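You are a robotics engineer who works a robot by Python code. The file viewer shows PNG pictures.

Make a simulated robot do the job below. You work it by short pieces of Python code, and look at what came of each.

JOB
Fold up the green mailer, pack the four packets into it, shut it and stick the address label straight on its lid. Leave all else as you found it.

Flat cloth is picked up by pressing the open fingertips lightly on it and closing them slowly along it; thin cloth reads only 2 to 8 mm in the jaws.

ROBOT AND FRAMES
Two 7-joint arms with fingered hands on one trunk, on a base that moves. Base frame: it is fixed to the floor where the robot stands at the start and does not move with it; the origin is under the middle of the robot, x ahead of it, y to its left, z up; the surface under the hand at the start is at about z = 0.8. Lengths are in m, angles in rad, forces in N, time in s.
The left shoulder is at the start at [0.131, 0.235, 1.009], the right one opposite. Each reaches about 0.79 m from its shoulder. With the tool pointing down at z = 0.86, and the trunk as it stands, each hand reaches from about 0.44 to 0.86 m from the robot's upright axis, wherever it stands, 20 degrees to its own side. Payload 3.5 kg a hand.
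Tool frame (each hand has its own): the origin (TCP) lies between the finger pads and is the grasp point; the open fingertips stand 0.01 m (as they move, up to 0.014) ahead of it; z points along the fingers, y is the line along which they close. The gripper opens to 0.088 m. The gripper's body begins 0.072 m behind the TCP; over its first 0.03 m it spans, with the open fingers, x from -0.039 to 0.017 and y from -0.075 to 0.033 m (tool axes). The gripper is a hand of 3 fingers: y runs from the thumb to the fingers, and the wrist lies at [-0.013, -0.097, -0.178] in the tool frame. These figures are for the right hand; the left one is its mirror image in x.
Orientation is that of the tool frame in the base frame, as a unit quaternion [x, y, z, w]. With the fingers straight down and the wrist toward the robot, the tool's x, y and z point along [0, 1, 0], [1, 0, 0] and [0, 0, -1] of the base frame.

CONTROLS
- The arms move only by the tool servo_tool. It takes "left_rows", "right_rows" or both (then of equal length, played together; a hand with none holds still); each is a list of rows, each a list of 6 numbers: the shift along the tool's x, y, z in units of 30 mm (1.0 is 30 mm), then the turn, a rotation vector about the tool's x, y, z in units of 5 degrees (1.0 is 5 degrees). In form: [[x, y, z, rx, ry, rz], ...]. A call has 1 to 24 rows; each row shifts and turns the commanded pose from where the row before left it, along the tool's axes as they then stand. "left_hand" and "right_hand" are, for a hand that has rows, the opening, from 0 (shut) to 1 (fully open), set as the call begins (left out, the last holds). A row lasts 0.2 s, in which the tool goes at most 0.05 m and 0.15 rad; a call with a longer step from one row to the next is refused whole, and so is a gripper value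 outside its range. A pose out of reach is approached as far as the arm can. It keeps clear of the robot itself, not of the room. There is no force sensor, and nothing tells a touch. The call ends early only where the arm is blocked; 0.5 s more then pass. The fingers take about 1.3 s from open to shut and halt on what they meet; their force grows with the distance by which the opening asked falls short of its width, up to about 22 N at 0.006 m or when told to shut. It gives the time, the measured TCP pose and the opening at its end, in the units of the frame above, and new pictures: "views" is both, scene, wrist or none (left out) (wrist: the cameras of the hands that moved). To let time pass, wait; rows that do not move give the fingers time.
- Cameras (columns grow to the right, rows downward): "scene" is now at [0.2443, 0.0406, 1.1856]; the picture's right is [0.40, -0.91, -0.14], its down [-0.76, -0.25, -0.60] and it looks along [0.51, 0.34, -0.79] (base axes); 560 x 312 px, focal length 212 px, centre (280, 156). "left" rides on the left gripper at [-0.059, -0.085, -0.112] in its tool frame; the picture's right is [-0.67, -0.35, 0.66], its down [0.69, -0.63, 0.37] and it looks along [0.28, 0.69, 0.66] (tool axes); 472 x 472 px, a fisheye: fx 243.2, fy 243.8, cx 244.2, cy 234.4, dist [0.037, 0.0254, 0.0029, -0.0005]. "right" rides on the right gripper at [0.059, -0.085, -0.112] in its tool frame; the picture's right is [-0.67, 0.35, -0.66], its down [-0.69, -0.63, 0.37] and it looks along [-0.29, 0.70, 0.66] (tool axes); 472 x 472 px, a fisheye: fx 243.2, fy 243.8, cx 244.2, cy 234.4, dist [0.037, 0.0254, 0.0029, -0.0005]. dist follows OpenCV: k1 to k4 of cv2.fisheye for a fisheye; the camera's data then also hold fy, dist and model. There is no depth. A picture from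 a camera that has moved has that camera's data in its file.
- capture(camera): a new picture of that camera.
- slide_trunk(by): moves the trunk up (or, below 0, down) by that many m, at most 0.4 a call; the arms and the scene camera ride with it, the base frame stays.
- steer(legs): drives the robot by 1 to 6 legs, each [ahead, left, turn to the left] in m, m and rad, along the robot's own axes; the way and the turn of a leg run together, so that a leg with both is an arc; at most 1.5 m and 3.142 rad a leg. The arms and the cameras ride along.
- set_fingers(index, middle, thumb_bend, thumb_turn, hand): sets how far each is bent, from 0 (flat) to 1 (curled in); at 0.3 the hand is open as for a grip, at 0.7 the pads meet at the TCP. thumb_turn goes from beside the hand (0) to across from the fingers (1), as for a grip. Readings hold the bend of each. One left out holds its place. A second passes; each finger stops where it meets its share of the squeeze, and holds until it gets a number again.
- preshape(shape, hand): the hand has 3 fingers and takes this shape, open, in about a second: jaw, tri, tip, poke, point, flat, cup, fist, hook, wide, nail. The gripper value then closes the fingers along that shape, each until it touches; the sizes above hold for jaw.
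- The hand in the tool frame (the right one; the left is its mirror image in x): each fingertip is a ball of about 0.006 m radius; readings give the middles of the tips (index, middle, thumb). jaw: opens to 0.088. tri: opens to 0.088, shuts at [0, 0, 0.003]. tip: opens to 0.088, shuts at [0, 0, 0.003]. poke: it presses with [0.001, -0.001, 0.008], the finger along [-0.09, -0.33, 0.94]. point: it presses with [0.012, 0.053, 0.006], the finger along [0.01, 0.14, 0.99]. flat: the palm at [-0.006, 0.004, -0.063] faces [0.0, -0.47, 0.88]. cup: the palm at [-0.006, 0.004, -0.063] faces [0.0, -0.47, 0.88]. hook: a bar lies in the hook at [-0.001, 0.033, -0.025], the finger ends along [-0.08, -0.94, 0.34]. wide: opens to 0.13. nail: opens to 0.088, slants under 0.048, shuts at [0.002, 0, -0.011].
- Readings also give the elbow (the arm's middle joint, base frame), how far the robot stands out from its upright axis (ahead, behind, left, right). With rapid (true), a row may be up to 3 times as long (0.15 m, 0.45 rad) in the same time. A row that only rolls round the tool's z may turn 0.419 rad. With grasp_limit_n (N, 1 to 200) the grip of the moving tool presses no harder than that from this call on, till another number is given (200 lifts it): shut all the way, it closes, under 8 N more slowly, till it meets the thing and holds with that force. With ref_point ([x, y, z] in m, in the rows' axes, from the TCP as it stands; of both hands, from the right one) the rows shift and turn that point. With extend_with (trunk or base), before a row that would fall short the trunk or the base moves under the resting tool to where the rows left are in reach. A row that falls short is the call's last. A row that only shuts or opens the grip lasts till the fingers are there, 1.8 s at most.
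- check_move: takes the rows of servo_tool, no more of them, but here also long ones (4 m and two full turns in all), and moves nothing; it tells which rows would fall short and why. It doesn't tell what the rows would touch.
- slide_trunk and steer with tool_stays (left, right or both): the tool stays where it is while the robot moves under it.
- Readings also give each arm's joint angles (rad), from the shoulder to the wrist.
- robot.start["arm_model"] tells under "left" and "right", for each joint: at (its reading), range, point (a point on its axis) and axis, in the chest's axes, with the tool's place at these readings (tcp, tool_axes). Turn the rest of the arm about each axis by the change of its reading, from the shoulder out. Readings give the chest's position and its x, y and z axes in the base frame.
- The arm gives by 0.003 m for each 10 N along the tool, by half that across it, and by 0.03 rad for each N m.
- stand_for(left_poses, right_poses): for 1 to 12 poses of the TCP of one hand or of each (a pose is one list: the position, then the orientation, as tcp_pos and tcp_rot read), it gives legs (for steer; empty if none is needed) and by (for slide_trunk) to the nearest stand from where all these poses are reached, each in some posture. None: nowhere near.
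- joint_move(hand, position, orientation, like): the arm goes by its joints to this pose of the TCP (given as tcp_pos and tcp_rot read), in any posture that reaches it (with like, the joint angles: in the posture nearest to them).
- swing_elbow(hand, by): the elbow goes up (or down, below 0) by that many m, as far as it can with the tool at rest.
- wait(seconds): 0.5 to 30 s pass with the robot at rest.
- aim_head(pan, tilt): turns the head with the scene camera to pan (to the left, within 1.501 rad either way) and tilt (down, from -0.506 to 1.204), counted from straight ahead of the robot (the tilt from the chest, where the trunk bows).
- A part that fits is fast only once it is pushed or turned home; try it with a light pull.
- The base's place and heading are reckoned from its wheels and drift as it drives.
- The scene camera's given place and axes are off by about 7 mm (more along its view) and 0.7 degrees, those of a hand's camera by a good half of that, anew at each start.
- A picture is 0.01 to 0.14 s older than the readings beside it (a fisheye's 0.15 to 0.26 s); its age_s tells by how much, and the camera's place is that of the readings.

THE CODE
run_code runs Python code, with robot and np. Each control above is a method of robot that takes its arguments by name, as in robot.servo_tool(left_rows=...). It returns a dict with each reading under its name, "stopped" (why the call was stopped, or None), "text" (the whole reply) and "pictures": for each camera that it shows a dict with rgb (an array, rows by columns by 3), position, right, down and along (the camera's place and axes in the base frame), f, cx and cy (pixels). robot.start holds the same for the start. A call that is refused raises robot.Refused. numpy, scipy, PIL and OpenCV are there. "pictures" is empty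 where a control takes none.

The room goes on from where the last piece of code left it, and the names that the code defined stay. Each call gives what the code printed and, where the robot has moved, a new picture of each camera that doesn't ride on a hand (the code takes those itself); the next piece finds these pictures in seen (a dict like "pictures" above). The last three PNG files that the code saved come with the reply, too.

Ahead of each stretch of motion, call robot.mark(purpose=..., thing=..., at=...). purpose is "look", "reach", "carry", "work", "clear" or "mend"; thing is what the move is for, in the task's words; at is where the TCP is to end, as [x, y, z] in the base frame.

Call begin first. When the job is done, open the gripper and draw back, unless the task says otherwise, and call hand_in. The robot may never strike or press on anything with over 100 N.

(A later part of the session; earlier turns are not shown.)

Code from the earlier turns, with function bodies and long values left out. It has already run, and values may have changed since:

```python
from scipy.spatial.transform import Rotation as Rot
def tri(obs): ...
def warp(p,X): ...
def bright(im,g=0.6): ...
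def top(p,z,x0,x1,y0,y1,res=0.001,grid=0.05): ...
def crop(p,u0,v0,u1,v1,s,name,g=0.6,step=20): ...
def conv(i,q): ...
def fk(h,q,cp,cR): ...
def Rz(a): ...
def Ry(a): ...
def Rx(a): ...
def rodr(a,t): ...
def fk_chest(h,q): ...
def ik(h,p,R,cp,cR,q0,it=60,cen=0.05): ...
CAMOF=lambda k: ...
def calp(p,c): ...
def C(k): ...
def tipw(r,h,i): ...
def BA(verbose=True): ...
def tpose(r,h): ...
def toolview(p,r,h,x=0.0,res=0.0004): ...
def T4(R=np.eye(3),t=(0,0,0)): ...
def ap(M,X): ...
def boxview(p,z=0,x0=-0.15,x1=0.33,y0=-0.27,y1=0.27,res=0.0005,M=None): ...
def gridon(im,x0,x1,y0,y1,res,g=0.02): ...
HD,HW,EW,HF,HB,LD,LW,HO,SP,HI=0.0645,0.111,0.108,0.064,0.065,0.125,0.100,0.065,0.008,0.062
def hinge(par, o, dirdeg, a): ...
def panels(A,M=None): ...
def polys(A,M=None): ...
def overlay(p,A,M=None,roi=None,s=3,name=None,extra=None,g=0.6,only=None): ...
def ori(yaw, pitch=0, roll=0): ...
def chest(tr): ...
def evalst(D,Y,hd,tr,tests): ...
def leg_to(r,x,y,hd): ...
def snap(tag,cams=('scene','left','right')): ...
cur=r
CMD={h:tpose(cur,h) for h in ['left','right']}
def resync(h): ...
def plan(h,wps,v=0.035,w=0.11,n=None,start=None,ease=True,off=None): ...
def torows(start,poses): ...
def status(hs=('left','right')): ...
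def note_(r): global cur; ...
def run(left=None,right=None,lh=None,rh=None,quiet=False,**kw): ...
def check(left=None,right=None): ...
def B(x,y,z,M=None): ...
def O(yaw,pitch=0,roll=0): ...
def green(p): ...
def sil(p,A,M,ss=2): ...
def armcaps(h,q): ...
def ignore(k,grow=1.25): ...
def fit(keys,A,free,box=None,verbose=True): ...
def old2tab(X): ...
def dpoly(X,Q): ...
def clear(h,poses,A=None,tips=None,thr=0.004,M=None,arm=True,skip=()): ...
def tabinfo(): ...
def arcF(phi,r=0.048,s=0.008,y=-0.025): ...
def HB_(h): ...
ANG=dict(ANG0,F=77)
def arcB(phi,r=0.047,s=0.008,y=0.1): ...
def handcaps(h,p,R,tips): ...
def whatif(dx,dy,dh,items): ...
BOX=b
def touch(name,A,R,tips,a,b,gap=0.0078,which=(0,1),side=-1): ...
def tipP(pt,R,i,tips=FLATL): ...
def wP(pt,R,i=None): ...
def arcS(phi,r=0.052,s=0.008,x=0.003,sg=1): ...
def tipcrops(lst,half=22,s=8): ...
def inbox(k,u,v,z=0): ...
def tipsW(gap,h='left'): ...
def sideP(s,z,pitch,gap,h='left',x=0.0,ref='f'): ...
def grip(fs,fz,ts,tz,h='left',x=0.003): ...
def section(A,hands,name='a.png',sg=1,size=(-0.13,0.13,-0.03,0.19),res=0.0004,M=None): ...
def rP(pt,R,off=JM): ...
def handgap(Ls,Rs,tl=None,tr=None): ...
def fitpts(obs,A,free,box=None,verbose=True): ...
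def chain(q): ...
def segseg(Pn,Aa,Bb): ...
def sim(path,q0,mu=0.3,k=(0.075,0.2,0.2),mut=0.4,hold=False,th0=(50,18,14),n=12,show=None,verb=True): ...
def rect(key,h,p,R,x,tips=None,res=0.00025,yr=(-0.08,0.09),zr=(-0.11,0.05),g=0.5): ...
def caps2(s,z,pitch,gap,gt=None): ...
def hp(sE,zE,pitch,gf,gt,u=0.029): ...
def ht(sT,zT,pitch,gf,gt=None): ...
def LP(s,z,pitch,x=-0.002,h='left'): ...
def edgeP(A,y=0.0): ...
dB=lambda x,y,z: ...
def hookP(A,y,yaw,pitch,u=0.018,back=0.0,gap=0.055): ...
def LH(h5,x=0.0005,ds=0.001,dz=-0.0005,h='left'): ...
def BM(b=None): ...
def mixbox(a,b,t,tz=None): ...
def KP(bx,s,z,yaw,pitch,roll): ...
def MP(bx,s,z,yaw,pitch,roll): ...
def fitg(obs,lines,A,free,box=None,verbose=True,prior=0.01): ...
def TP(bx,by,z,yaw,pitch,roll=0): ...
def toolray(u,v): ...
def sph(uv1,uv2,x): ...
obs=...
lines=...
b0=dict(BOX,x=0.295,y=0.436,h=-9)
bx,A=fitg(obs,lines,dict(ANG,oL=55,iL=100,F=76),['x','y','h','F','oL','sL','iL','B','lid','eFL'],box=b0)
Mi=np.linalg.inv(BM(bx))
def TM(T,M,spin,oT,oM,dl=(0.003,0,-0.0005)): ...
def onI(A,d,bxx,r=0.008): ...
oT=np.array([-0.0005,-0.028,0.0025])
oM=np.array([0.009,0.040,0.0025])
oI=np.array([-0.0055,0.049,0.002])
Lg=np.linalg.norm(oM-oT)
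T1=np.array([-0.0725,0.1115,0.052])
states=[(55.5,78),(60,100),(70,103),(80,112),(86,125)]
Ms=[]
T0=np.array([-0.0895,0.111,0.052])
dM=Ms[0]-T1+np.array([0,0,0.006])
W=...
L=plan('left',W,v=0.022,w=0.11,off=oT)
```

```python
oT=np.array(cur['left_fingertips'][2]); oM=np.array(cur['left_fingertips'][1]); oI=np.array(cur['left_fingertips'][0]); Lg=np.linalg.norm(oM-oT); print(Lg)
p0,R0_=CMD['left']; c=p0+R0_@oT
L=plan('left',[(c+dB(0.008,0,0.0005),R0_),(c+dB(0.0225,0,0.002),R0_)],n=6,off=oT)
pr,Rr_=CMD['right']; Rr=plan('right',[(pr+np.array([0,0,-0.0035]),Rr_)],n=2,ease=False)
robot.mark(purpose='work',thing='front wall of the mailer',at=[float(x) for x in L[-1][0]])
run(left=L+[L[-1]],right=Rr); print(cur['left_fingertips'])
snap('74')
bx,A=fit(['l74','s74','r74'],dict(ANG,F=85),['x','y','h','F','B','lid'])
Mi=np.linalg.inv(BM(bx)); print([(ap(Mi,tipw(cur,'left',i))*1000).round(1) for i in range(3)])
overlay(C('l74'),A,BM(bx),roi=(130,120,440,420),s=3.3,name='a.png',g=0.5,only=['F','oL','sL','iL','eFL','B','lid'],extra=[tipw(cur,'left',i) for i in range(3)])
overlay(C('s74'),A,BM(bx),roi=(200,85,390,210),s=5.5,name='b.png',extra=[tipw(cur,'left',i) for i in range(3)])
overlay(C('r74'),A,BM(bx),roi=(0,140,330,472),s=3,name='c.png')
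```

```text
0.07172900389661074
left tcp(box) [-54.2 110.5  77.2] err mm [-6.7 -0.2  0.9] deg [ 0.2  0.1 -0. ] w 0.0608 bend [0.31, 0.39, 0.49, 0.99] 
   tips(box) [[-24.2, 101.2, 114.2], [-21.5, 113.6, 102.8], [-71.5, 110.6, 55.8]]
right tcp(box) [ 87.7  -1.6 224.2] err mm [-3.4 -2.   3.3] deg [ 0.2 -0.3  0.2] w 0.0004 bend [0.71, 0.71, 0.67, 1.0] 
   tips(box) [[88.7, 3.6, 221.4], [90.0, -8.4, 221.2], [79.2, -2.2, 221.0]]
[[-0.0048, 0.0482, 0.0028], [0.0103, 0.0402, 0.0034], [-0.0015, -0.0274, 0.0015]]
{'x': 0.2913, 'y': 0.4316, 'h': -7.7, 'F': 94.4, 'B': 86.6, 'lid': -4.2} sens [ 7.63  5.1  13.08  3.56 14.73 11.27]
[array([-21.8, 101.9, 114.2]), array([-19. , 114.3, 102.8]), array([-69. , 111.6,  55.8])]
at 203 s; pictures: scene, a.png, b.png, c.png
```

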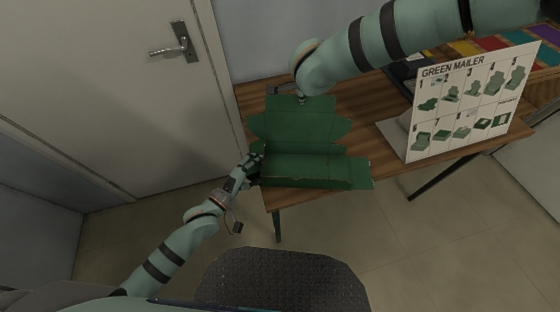

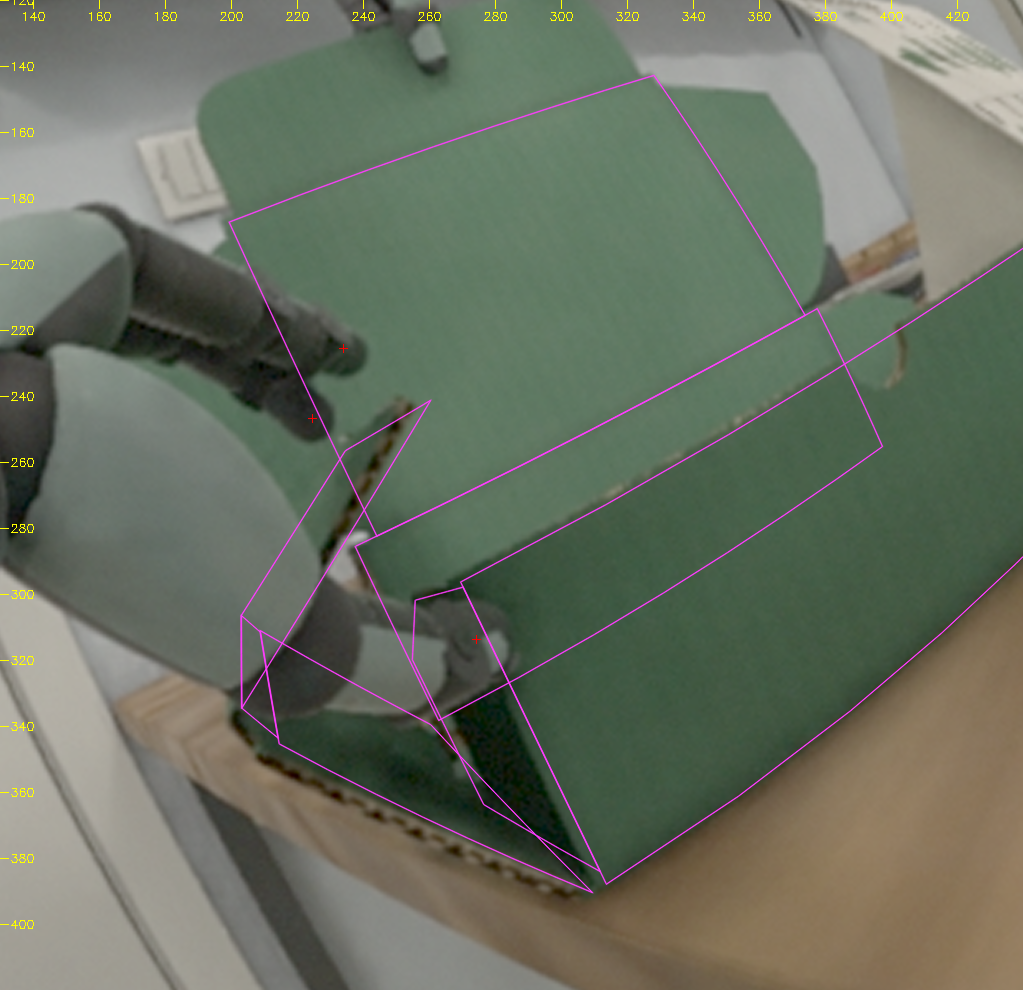

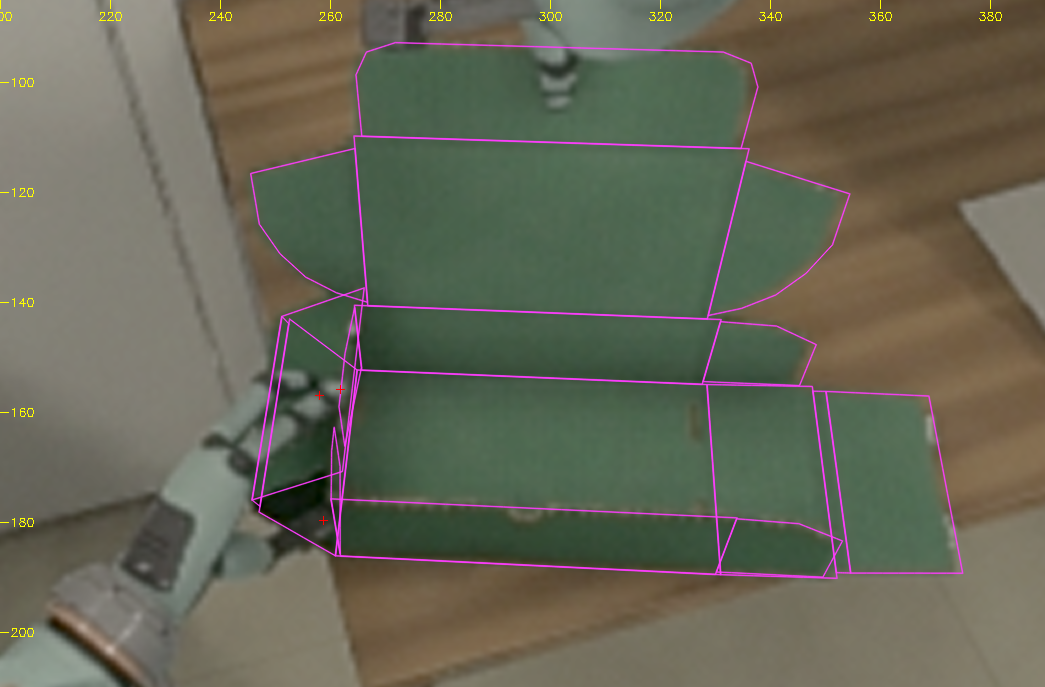

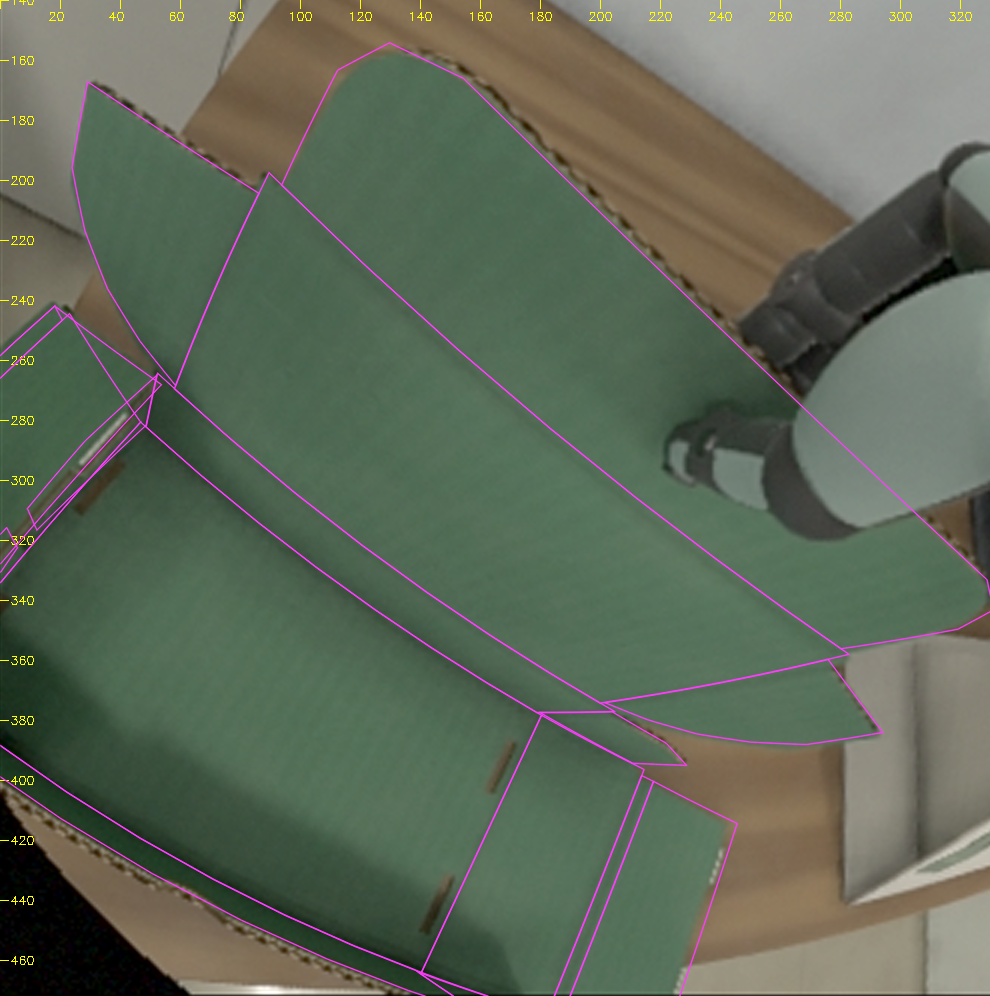

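```python
BOX.update(x=0.2922,y=0.4317,h=-7.8); ANG.update(F=91,B=88,lid=-5)
oT=np.array([-0.0015,-0.0285,0.002]); Lg=np.linalg.norm(oM-oT)
Mi=np.linalg.inv(BM()); p0,R0_=CMD['left']; cT=ap(Mi,p0+R0_@oT); print(cT,ap(Mi,tipw(cur,'left',2)))
T1=np.array([-0.0712,0.1115,0.054]); dl=(0.0035,0,-0.0005)
states=[(55.5,82),(58,96),(64,102),(72,105),(80,112)]
W=[]
for (o,i),sp in zip(states,(38,33,28,21,14)):
    X=onI(dict(ANG,oL=o,iL=i,sL=10),0.053,0); X[0]=T1[0]+np.sqrt(Lg**2-np.sum((X[1:]-T1[1:])**2)); print(o,i,(X*1000).round(1)); W.append(TM(T1,X,sp,oT,oM,dl))
L=plan('left',W,v=0.02,w=0.10,off=oT)
pr,Rr_=CMD['right']; Rr=plan('right',[(pr+dB(-0.014,0,0.0005),Rr_)],n=5)
print(len(L)); clear('left',L[-1:],dict(ANG,oL=80,iL=112),tips=[oI,oM,oT],thr=0.005)
robot.mark(purpose='work',thing='left inner wall of the mailer',at=[float(x) for x in L[-1][0]])
run(left=L+[L[-1]],right=Rr); print(cur['left_fingertips'])
snap('75')
bx,A=fit(['l75','s75','r75'],dict(ANG,oL=78,iL=112),['x','y','h','F','B','lid','oL'])
Mi=np.linalg.inv(BM(bx)); print([(ap(Mi,tipw(cur,'left',i))*1000).round(1) for i in range(3)])
overlay(C('l75'),A,BM(bx),roi=(130,150,400,400),s=3.5,name='a.png',g=0.5,only=['F','oL','sL','iL'],extra=[tipw(cur,'left',i) for i in range(3)])
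overlay(C('s75'),A,BM(bx),roi=(220,110,330,210),s=8,name='b.png',only=['F','oL','sL','iL','base'])
overlay(C('r75'),A,BM(bx),roi=(0,220,130,420),s=5,name='c.png',only=['iL','B','base'],extra=[tipw(cur,'left',1)])
```

```text
[-0.06367645  0.11112212  0.05371601] [-0.07003415  0.11123795  0.05582495]
55.5 82 [-15.6 110.7  96.1]
58 96 [-9.8 99.7 84.8]
64 102 [-9.5 89.4 77.8]
72 105 [-12.2  78.6  71.2]
80 112 [-15.3  70.1  59.6]
12
left n 1 joint margin 0.54 ikerr 0.0000 {'F/tip2': (np.float64(-1.4), 0), 'eFL/tip2': (np.float64(-1.4), 0), 'oL/tip2': (np.float64(1.6), 0), 'sL/tip2': (np.float64(2.5), 0), 'iL/tip1': (np.float64(2.0), 0), 'iL/tip2': (np.float64(1.1), 0)}
left tcp(box) [-51.5  94.6  60. ] err mm [-4.7  1.8  0.9] deg [-0.2 -0.3 -0.1] w 0.0607 bend [0.31, 0.4, 0.5, 0.99] 
   tips(box) [[-22.0, 56.5, 65.3], [-18.0, 71.8, 59.5], [-71.0, 112.2, 54.4]]
right tcp(box) [7.520e+01 1.000e-01 2.256e+02] err mm [-2.9 -0.2  4.2] deg [ 0.1 -0.4  0.3] w 0.0004 bend [0.71, 0.71, 0.66, 1.0] 
   tips(box) [[76.8, 3.7, 223.1], [77.2, -11.1, 223.0], [67.3, -0.9, 224.7]]
[[-0.0048, 0.0482, 0.0028], [0.0094, 0.0392, 0.0043], [-0.0013, -0.0268, 0.0021]]
{'x': 0.2926, 'y': 0.4326, 'h': -7.6, 'F': 90.3, 'B': 91.0, 'lid': -4.8, 'oL': 55.9} sens [ 8.26  6.51 14.28  3.74 15.71 12.2   4.84]
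[array([-22. ,  55.6,  65.3]), array([-18. ,  70.9,  59.5]), array([-70.9, 111.5,  54.4])]
at 206 s; pictures: scene, a.png, b.png, c.png
```

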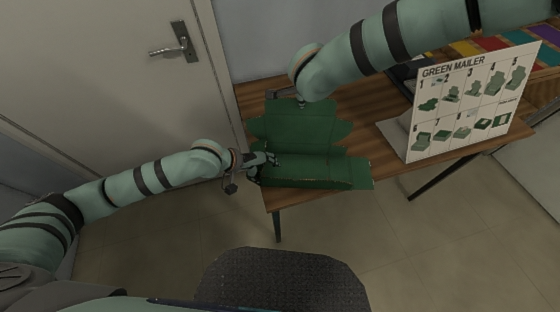

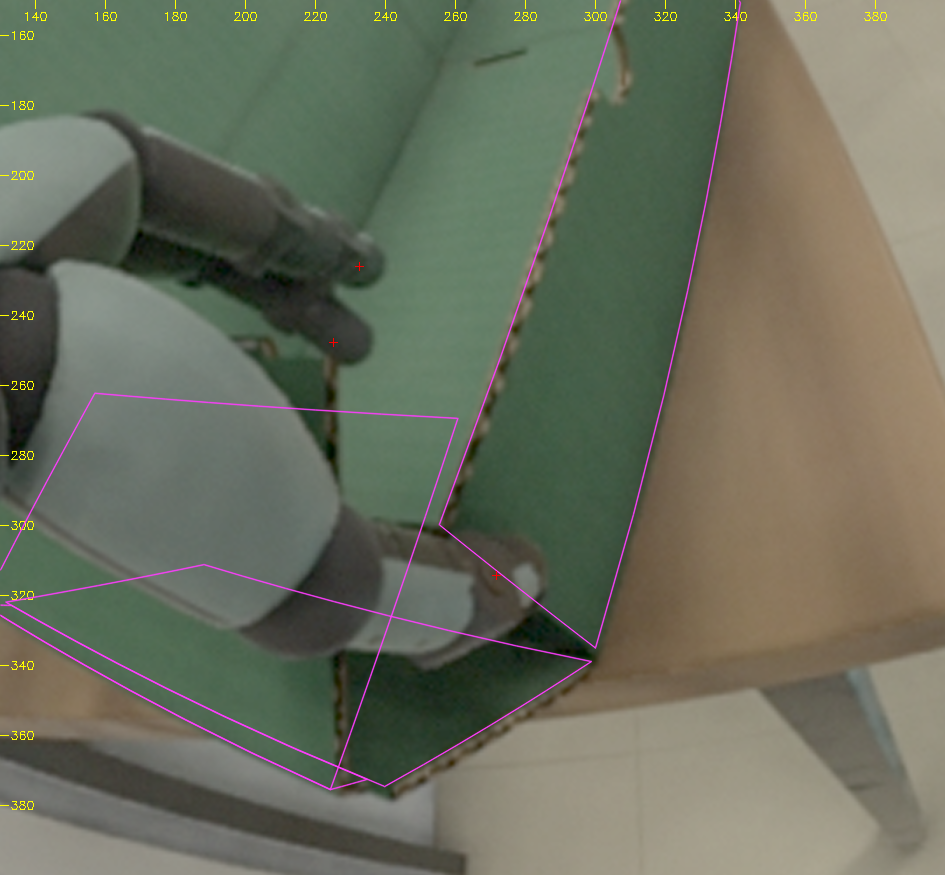

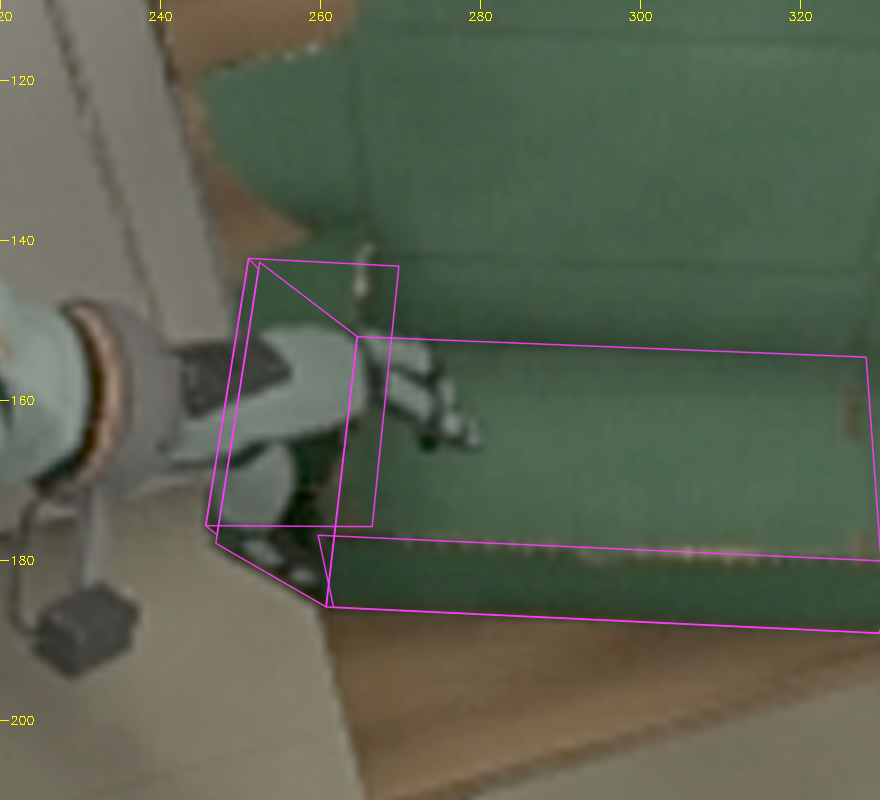

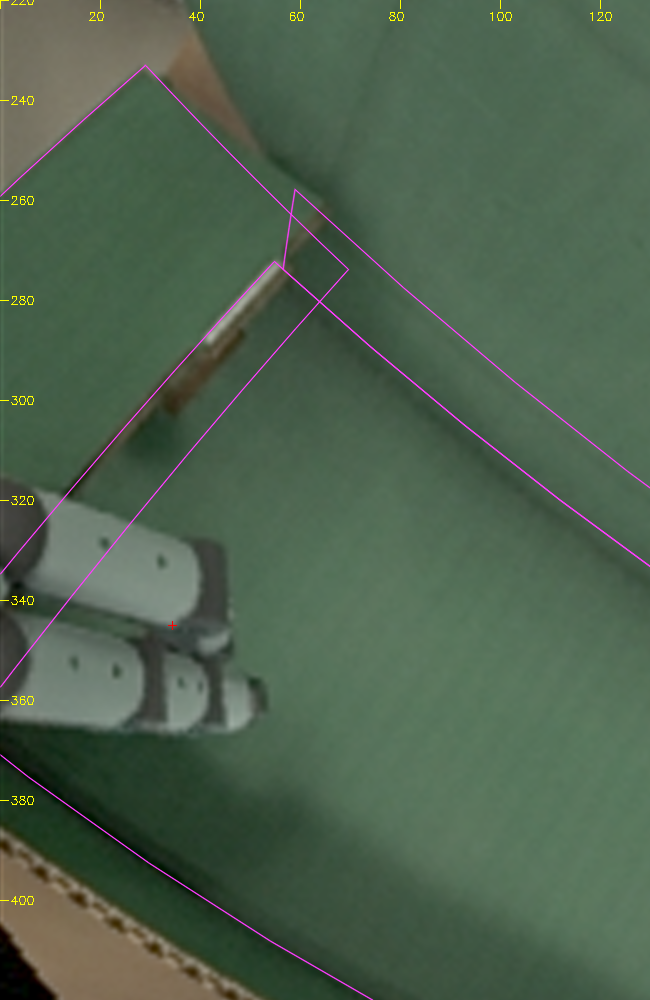

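```python
BOX.update(x=0.2925,y=0.4322,h=-7.7); ANG.update(F=90,B=91,lid=-4.8,oL=55.5,iL=81,sL=10)
S3=lambda bx_,s,z:np.array([bx_,HW-s,z])
def onO(A,h,bxx,r=0.0085):
    F_,_=panels(A); X=ap(F_['oL'],(h,0,-r)); X[0]=bxx; return X
def tent(o,i,d,bxM,bxT):
    A_=dict(ANG,oL=o,iL=i,sL=10); M=onI(A_,d,bxM)
    hs=np.linspace(0.0,0.064,200); e=[abs(np.linalg.norm(onO(A_,h,bxT)-M)-Lg) for h in hs]; h=hs[int(np.argmin(e))]
    return onO(A_,h,bxT),M,h
dl=(0.003,0,-0.0005)
W=[TM(S3(-0.082,-0.003,0.070),S3(-0.030,0.038,0.092),12,oT,oM,dl),TM(S3(-0.083,-0.028,0.072),S3(-0.036,0.014,0.112),10,oT,oM,dl),
   TM(S3(-0.076,-0.053,0.056),S3(-0.036,-0.008,0.106),6,oT,oM,dl),TM(S3(-0.060,-0.048,0.043),S3(-0.034,-0.008,0.100),2,oT,oM,dl)]
sts=[(56,82,0.047),(66,83,0.047),(76,85,0.047),(86,88,0.046),(87,100,0.046),(87,114,0.046)]
for o,i,d in sts:
    T,M,h=tent(o,i,d,-0.034,-0.053); print(o,i,'h %.1f'%(h*1000),(T*1000).round(1),(M*1000).round(1)); W.append(TM(T,M,0,oT,oM,dl))
La=plan('left',W[:5],v=0.022,w=0.11,off=oT); Lb=plan('left',W[5:],v=0.012,w=0.08,off=oT,start=La[-1])
clear('left',La,dict(ANG,F=78),tips=[oI,oM,oT],thr=0.006)
clear('left',[(p-R@oT,R) for p,R in W[4:]],[dict(ANG,F=77,oL=o,iL=i) for o,i,d in sts],tips=[oI,oM,oT],thr=0.006)
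print(len(La),len(Lb)); check(La[:24],None)
```

```text
56 82 h 44.1 [-53.  142.7  31.8] [-34.  115.   92.9]
66 83 h 43.4 [-53.  136.4  36.2] [-34.   98.4  91.5]
76 85 h 42.1 [-53.  129.4  38.8] [-34.   82.1  86.3]
86 88 h 38.3 [-53.  122.1  37.6] [-34.   68.3  77.6]
87 100 h 27.7 [-53.  120.9  27.2] [-34.   67.1  67.1]
87 114 h 11.9 [-53.  120.1  11.4] [-34.   69.9  56. ]
left n 12 joint margin 0.40 ikerr 0.0000 {'F/tip2': (np.float64(-2.5), 1), 'eFL/tip2': (np.float64(-4.6), 0), 'iL/tip0': (np.float64(-1.6), 11), 'iL/tip1': (np.float64(0.1), 11), 'oL/tip2': (np.float64(1.6), 11)}
left n 6 joint margin 0.76 ikerr 0.0000 {'oL/tip2': (np.float64(1.7), 5), 'iL/tip0': (np.float64(-0.0), 0), 'iL/tip1': (np.float64(1.3), 3), 'eFL/tip2': (np.float64(3.4), 5)}
12 11
left every row is in reach
left fingertips at the last pose, as now bent (base frame): [[0.26, 0.542, 0.9], [0.272, 0.551, 0.894], [0.258, 0.58, 0.835]]
at 206 s; pictures: scene
```

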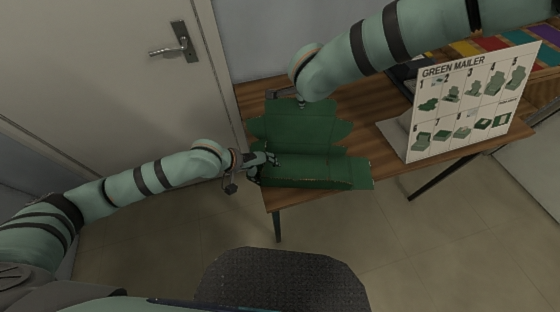

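```python
W1=[TM(S3(-0.080,-0.002,0.060),S3(-0.026,0.040,0.076),13,oT,oM,dl),TM(S3(-0.086,-0.008,0.072),S3(-0.034,0.036,0.098),12,oT,oM,dl),TM(S3(-0.084,-0.034,0.072),S3(-0.038,0.008,0.114),12,oT,oM,dl),
   TM(S3(-0.078,-0.058,0.054),S3(-0.037,-0.012,0.106),12,oT,oM,dl)]
La=plan('left',W1,v=0.022,w=0.11,off=oT)
clear('left',La,dict(ANG,F=78),tips=[oI,oM,oT],thr=0.006)
robot.mark(purpose='mend',thing='left side wall of the mailer',at=[float(x) for x in La[-1][0]])
run(left=La)
note_(robot.set_fingers(thumb_bend=0.58,index=0.26,hand='left')); print(cur['left_fingertips'],cur['left_bend'])
snap('76')
bx,A=fit(['l76','s76','r76'],dict(ANG,F=77),['x','y','h','F','oL'])
Mi=np.linalg.inv(BM(bx)); print([(ap(Mi,tipw(cur,'left',i))*1000).round(1) for i in range(3)])
overlay(C('l76'),A,BM(bx),roi=(130,150,420,420),s=3.5,name='a.png',g=0.5,only=['F','oL','sL','iL','eFL'],extra=[tipw(cur,'left',i) for i in range(3)])
```

```text
left n 8 joint margin 0.40 ikerr 0.0000 {'F/tip2': (np.float64(-2.2), 1), 'eFL/tip2': (np.float64(-4.2), 0), 'iL/tip1': (np.float64(5.8), 4)}
left tcp(box) [-69.5 153.9  74.4] err mm [-5.5  1.3  0.2] deg [ 0.1 -0.2  0.3] w 0.0593 bend [0.31, 0.39, 0.51, 0.99] 
   tips(box) [[-55.8, 119.0, 105.2], [-46.1, 129.6, 97.1], [-79.9, 169.0, 55.8]]
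[[-0.0061, 0.0537, -0.0009], [0.009, 0.0394, 0.0049], [-0.0033, -0.0214, 0.0025]] [0.26, 0.39, 0.51, 0.99]
{'x': 0.2925, 'y': 0.4315, 'h': -7.4, 'F': 75.8, 'oL': 54.4} sens [ 6.94  3.97 12.05  2.93  1.29]
[array([-55.9, 117.9, 112.1]), array([-45.9, 130.3,  97.5]), array([-79.1, 165.6,  58.7])]
at 209 s; pictures: scene, a.png
```

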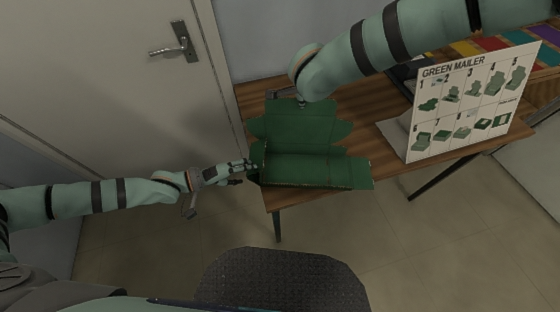

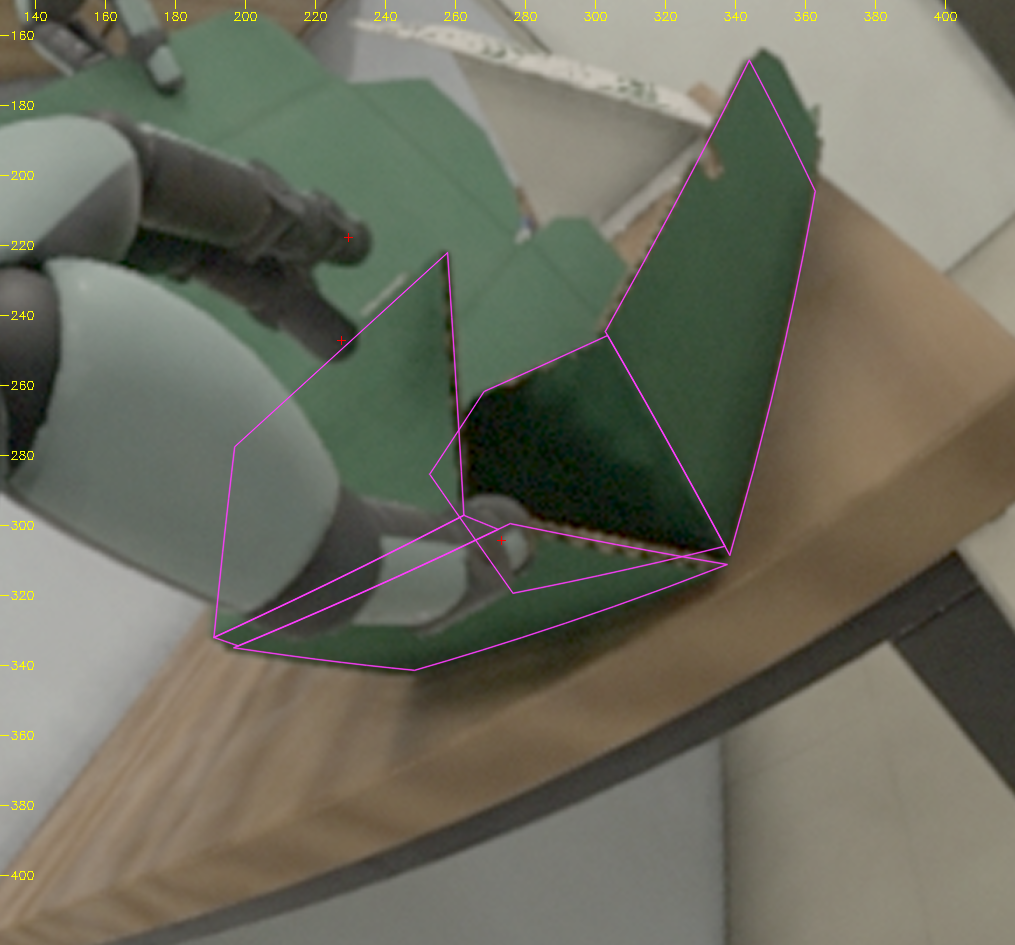

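```python
BOX.update(x=0.2925,y=0.4318,h=-7.5); ANG.update(F=76,oL=55)
oT=np.array([-0.003,-0.020,0.0025]); oM=np.array([0.009,0.0394,0.004]); oI=np.array(cur['left_fingertips'][0]); Lg=np.linalg.norm(oM-oT); dl=(0.004,-0.001,-0.0005)
W=[TM(S3(-0.066,-0.052,0.048),S3(-0.036,-0.014,0.097),10,oT,oM,dl)]
sts=[(56,83,0.043),(66,84,0.043),(76,86,0.043),(87,89,0.044),(88,100,0.044),(88,113,0.045)]
for o,i,d in sts:
    T,M,h=tent(o,i,d,-0.033,-0.054); print(o,i,'h %.1f'%(h*1000),(T*1000).round(1),(M*1000).round(1)); W.append(TM(T,M,8,oT,oM,dl))
L=plan('left',W,v=0.012,w=0.09,off=oT); print(len(L))
clear('left',[(p-R@oT,R) for p,R in W[1:]],[dict(ANG,oL=o,iL=i) for o,i,d in sts],tips=[oI,oM,oT],thr=0.006)
robot.mark(purpose='work',thing='left side wall of the mailer',at=[float(x) for x in L[-1][0]])
run(left=L+[L[-1]]); print(cur['left_fingertips'])
snap('77')
bx,A=fit(['l77','s77','r77'],dict(ANG,oL=86,iL=113,F=78),['x','y','h','F','B','oL'])
Mi=np.linalg.inv(BM(bx)); print([(ap(Mi,tipw(cur,'left',i))*1000).round(1) for i in range(3)])
overlay(C('l77'),A,BM(bx),roi=(100,150,400,400),s=3.3,name='a.png',g=0.5,only=['F','oL','sL','iL'],extra=[tipw(cur,'left',i) for i in range(3)])
overlay(C('s77'),A,BM(bx),roi=(220,110,330,210),s=8,name='b.png',only=['F','oL','sL','iL','base'])
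overlay(C('r77'),A,BM(bx),roi=(0,220,130,420),s=5,name='c.png',only=['iL','B','base'],extra=[tipw(cur,'left',1)])
```

```text
56 83 h 58.5 [-54.  150.8  43.8] [-33.  117.9  90.2]
66 84 h 58.2 [-54.  142.4  49.7] [-33.  101.7  89.4]
76 86 h 56.9 [-54.  133.   53.2] [-33.   85.8  85. ]
87 89 h 57.9 [-54.  122.5  57.4] [-33.   68.8  76.2]
88 100 h 47.6 [-54.  121.2  47.3] [-33.   67.8  66.9]
88 113 h 32.2 [-54.  120.6  31.8] [-33.   69.5  56.6]
14
left n 6 joint margin 0.68 ikerr 0.0000 {'oL/tip2': (np.float64(0.7), 5), 'sL/tip2': (np.float64(3.9), 3), 'iL/tip1': (np.float64(0.8), 0), 'eFL/tip2': (np.float64(2.3), 5)}
left tcp(box) [-48.  104.   43.7] err mm [-3.9  0.5  1.3] deg [ 0.  -0.3 -0.1] w 0.0597 bend [0.26, 0.4, 0.51, 0.99] 
   tips(box) [[-46.0, 56.2, 68.7], [-32.2, 70.0, 56.9], [-53.1, 120.7, 33.5]]
[[-0.0061, 0.0537, -0.0009], [0.01, 0.0383, 0.004], [-0.0022, -0.02, 0.0015]]
{'x': 0.2935, 'y': 0.4328, 'h': -7.8, 'F': 74.4, 'B': 91.3, 'oL': 88.3} sens [ 7.55  5.52 11.79  3.21 15.35  3.45]
[array([-47.1,  54.8,  68.7]), array([-33.4,  68.7,  56.9]), array([-54.5, 119.2,  33.5])]
at 212 s; pictures: scene, a.png, b.png, c.png
```

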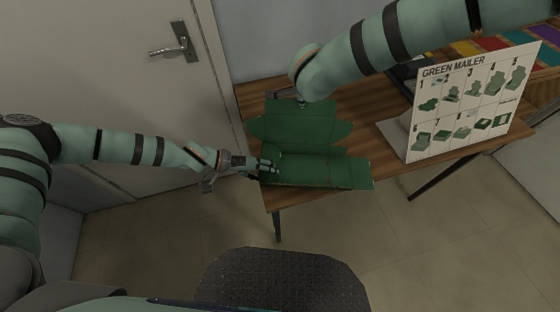

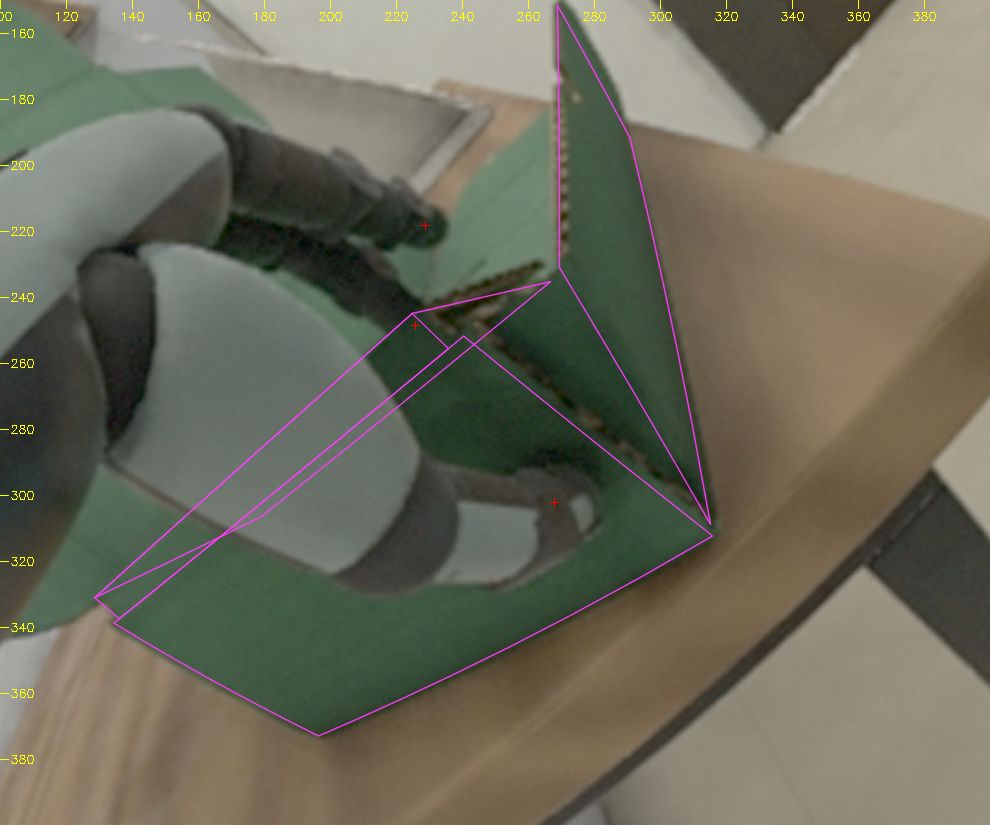

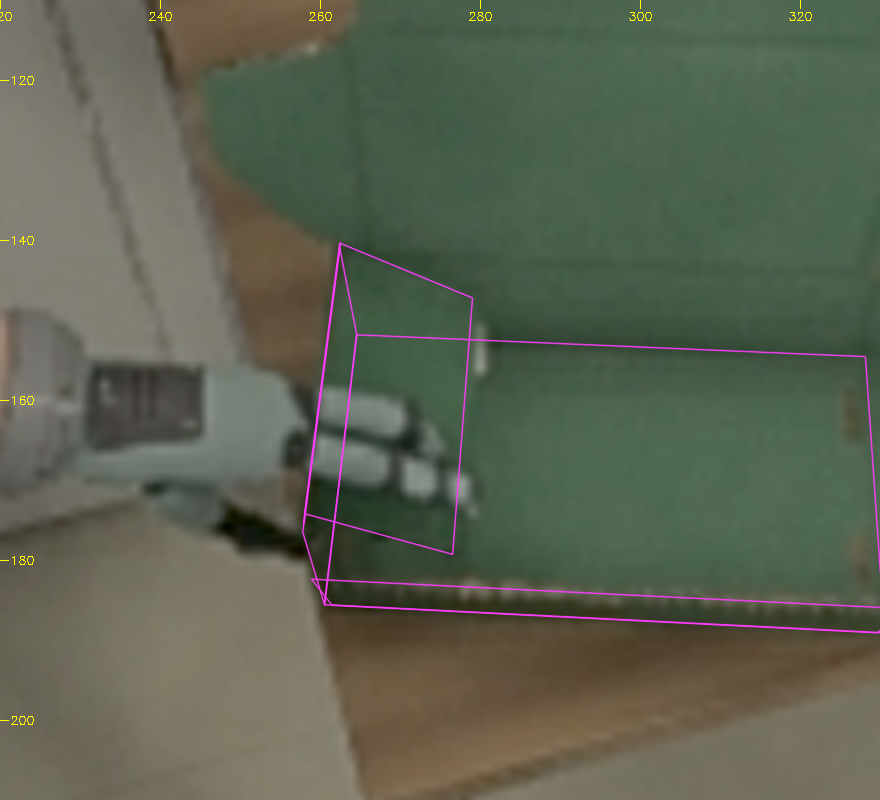

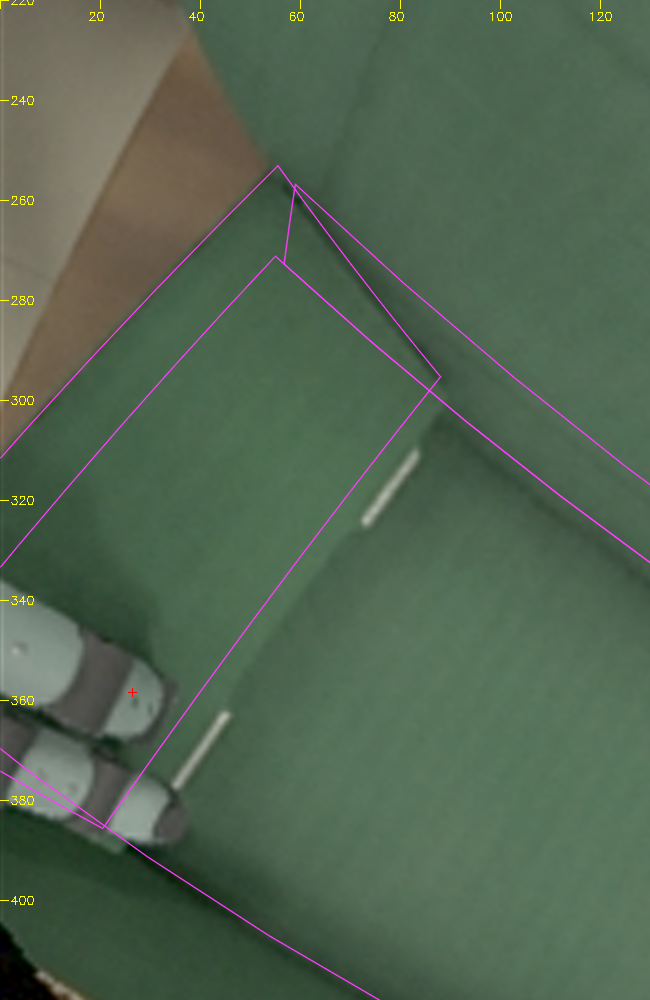

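```python
BOX.update(x=0.2932,y=0.4325,h=-7.7); ANG.update(F=75,oL=88,iL=108,B=91)
p0,R0_=CMD['left']
L=plan('left',[(p0+dB(0,0.001,-0.005),R0_)],n=2,ease=False)
robot.mark(purpose='work',thing='left side wall of the mailer',at=[float(x) for x in L[-1][0]])
run(left=L,quiet=True)
note_(robot.set_fingers(thumb_bend=0.46,hand='left')); print(cur['left_fingertips'],cur['left_bend']); status(['left'])
snap('78')
bx,A=fit(['l78','s78','r78'],dict(ANG,iL=115),['x','y','h','F','B','oL'])
Mi=np.linalg.inv(BM(bx)); print([(ap(Mi,tipw(cur,'left',i))*1000).round(1) for i in range(3)])
overlay(C('l78'),A,BM(bx),roi=(100,150,400,400),s=3.3,name='a.png',g=0.5,only=['F','oL','sL','iL'],extra=[tipw(cur,'left',i) for i in range(3)])
overlay(C('r78'),A,BM(bx),roi=(0,220,130,420),s=5,name='c.png',only=['iL','B','base'],extra=[tipw(cur,'left',1)])
```

```text
[[-0.0057, 0.055, -0.0001], [0.0103, 0.0391, 0.0044], [-0.0021, -0.0237, 0.0036]] [0.26, 0.39, 0.45, 0.99]
left tcp(box) [-49.9 103.   38. ] err mm [-4.8 -0.6  0.6] deg [-0.2 -0.4  0.1] w 0.0633 bend [0.26, 0.39, 0.45, 0.99] 
   tips(box) [[-47.0, 53.8, 63.1], [-33.5, 68.3, 51.4], [-55.4, 121.9, 24.2]]
{'x': 0.2939, 'y': 0.4324, 'h': -7.8, 'F': 74.6, 'B': 91.5, 'oL': 88.2} sens [ 7.33  5.39 11.56  3.34 15.25  3.51]
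[array([-47.7,  53.8,  63.1]), array([-34.2,  68.3,  51.4]), array([-56.3, 121.9,  24.2])]
at 215 s; pictures: scene, a.png, c.png
```

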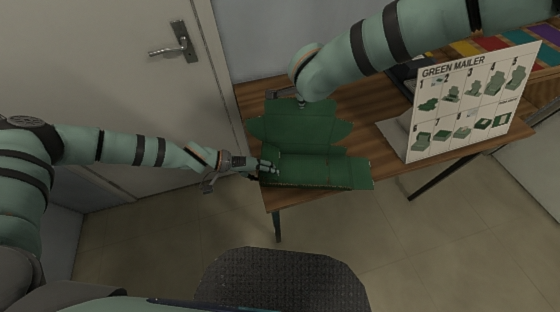

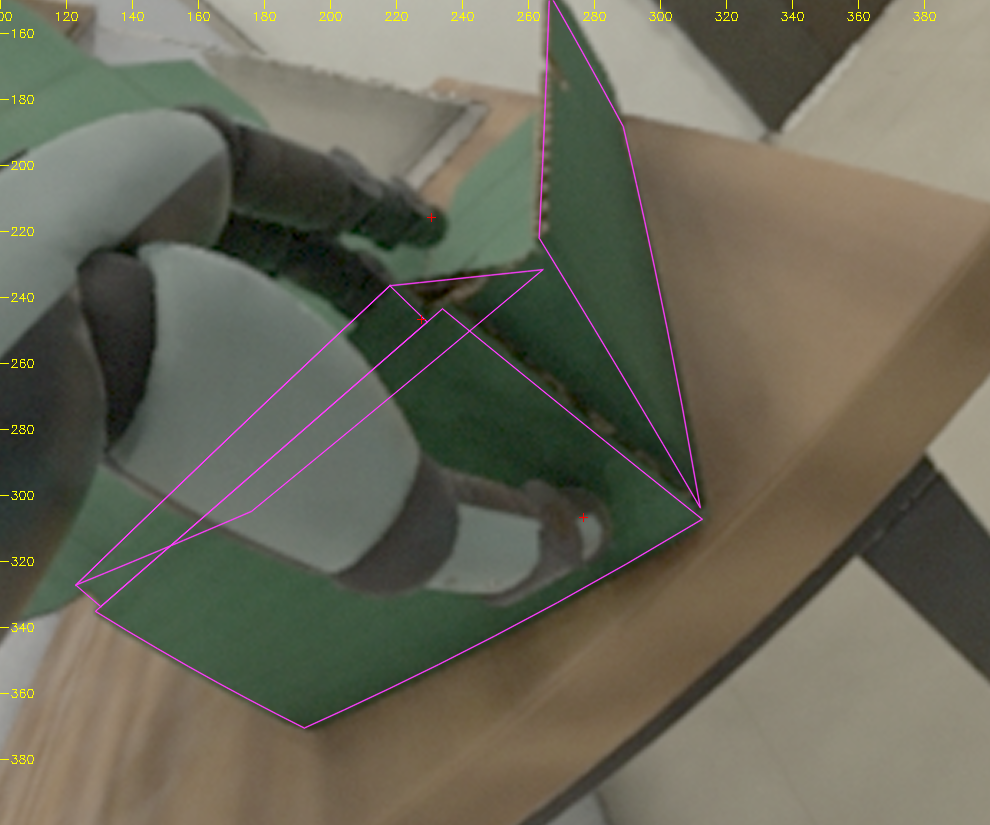

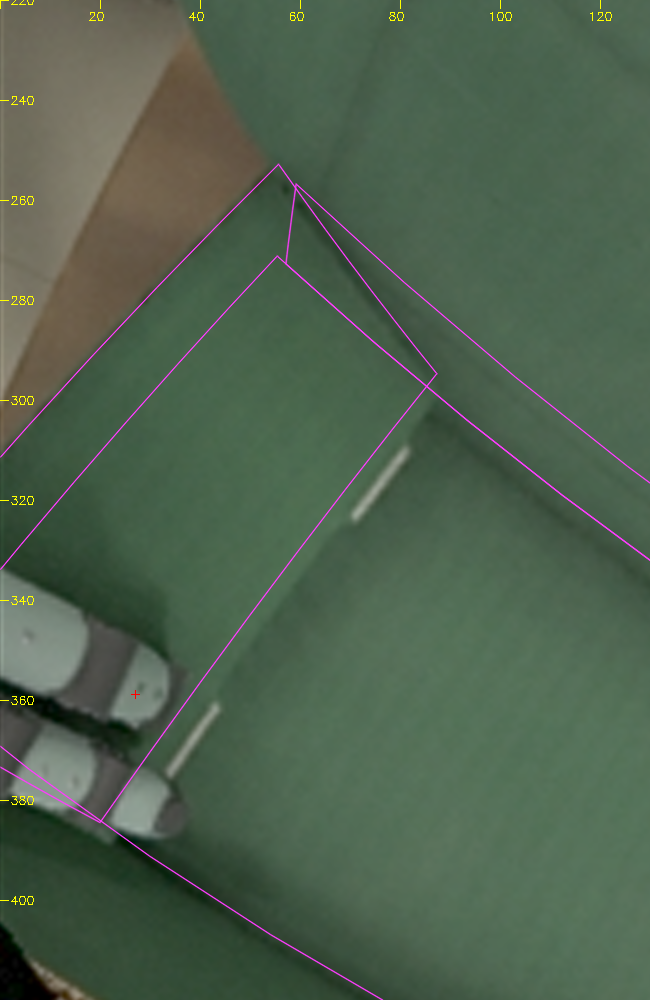

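```python
note_(robot.set_fingers(thumb_bend=0.42,hand='left')); print(cur['left_fingertips'],cur['left_bend']); status(['left'])
```

```text
[[-0.0057, 0.055, -0.0001], [0.0048, 0.0386, 0.0041], [0.0003, -0.0372, 0.0031]] [0.26, 0.41, 0.42, 0.98]
left tcp(box) [-50.2 103.2  37.7] err mm [-5.2 -0.4  0.3] deg [ 0.  -0.3  0.2] w 0.0771 bend [0.26, 0.41, 0.42, 0.98] 
   tips(box) [[-47.2, 53.9, 62.6], [-39.2, 68.1, 51.1], [-55.6, 134.6, 18.3]]
at 216 s; pictures: scene
```

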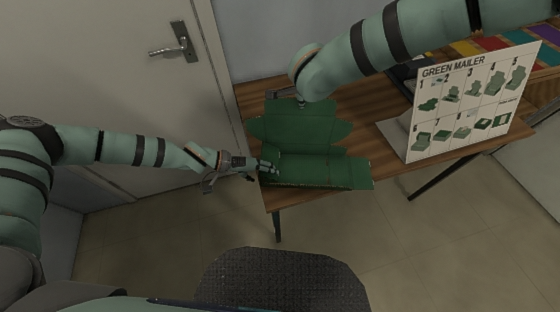

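```python
snap('79')
bx,A=fit(['l79','s79','r79'],dict(ANG,iL=115),['x','y','h','F','B','oL'])
Mi=np.linalg.inv(BM(bx)); print([(ap(Mi,tipw(cur,'left',i))*1000).round(1) for i in range(3)])
overlay(C('l79'),A,BM(bx),roi=(100,150,400,400),s=3.3,name='a.png',g=0.5,only=['F','oL','sL','iL'],extra=[tipw(cur,'left',i) for i in range(3)])
overlay(C('r79'),A,BM(bx),roi=(0,220,130,420),s=5,name='c.png',only=['iL','B','base'],extra=[tipw(cur,'left',1)])
```

```text
{'x': 0.2928, 'y': 0.4317, 'h': -7.7, 'F': 75.2, 'B': 91.3, 'oL': 87.2} sens [ 7.41  5.05 11.87  3.57 15.44  3.33]
[array([-46.9,  54.8,  62.6]), array([-38.9,  69. ,  51.1]), array([-55.2, 135.5,  18.3])]
at 217 s; pictures: a.png, c.png
```

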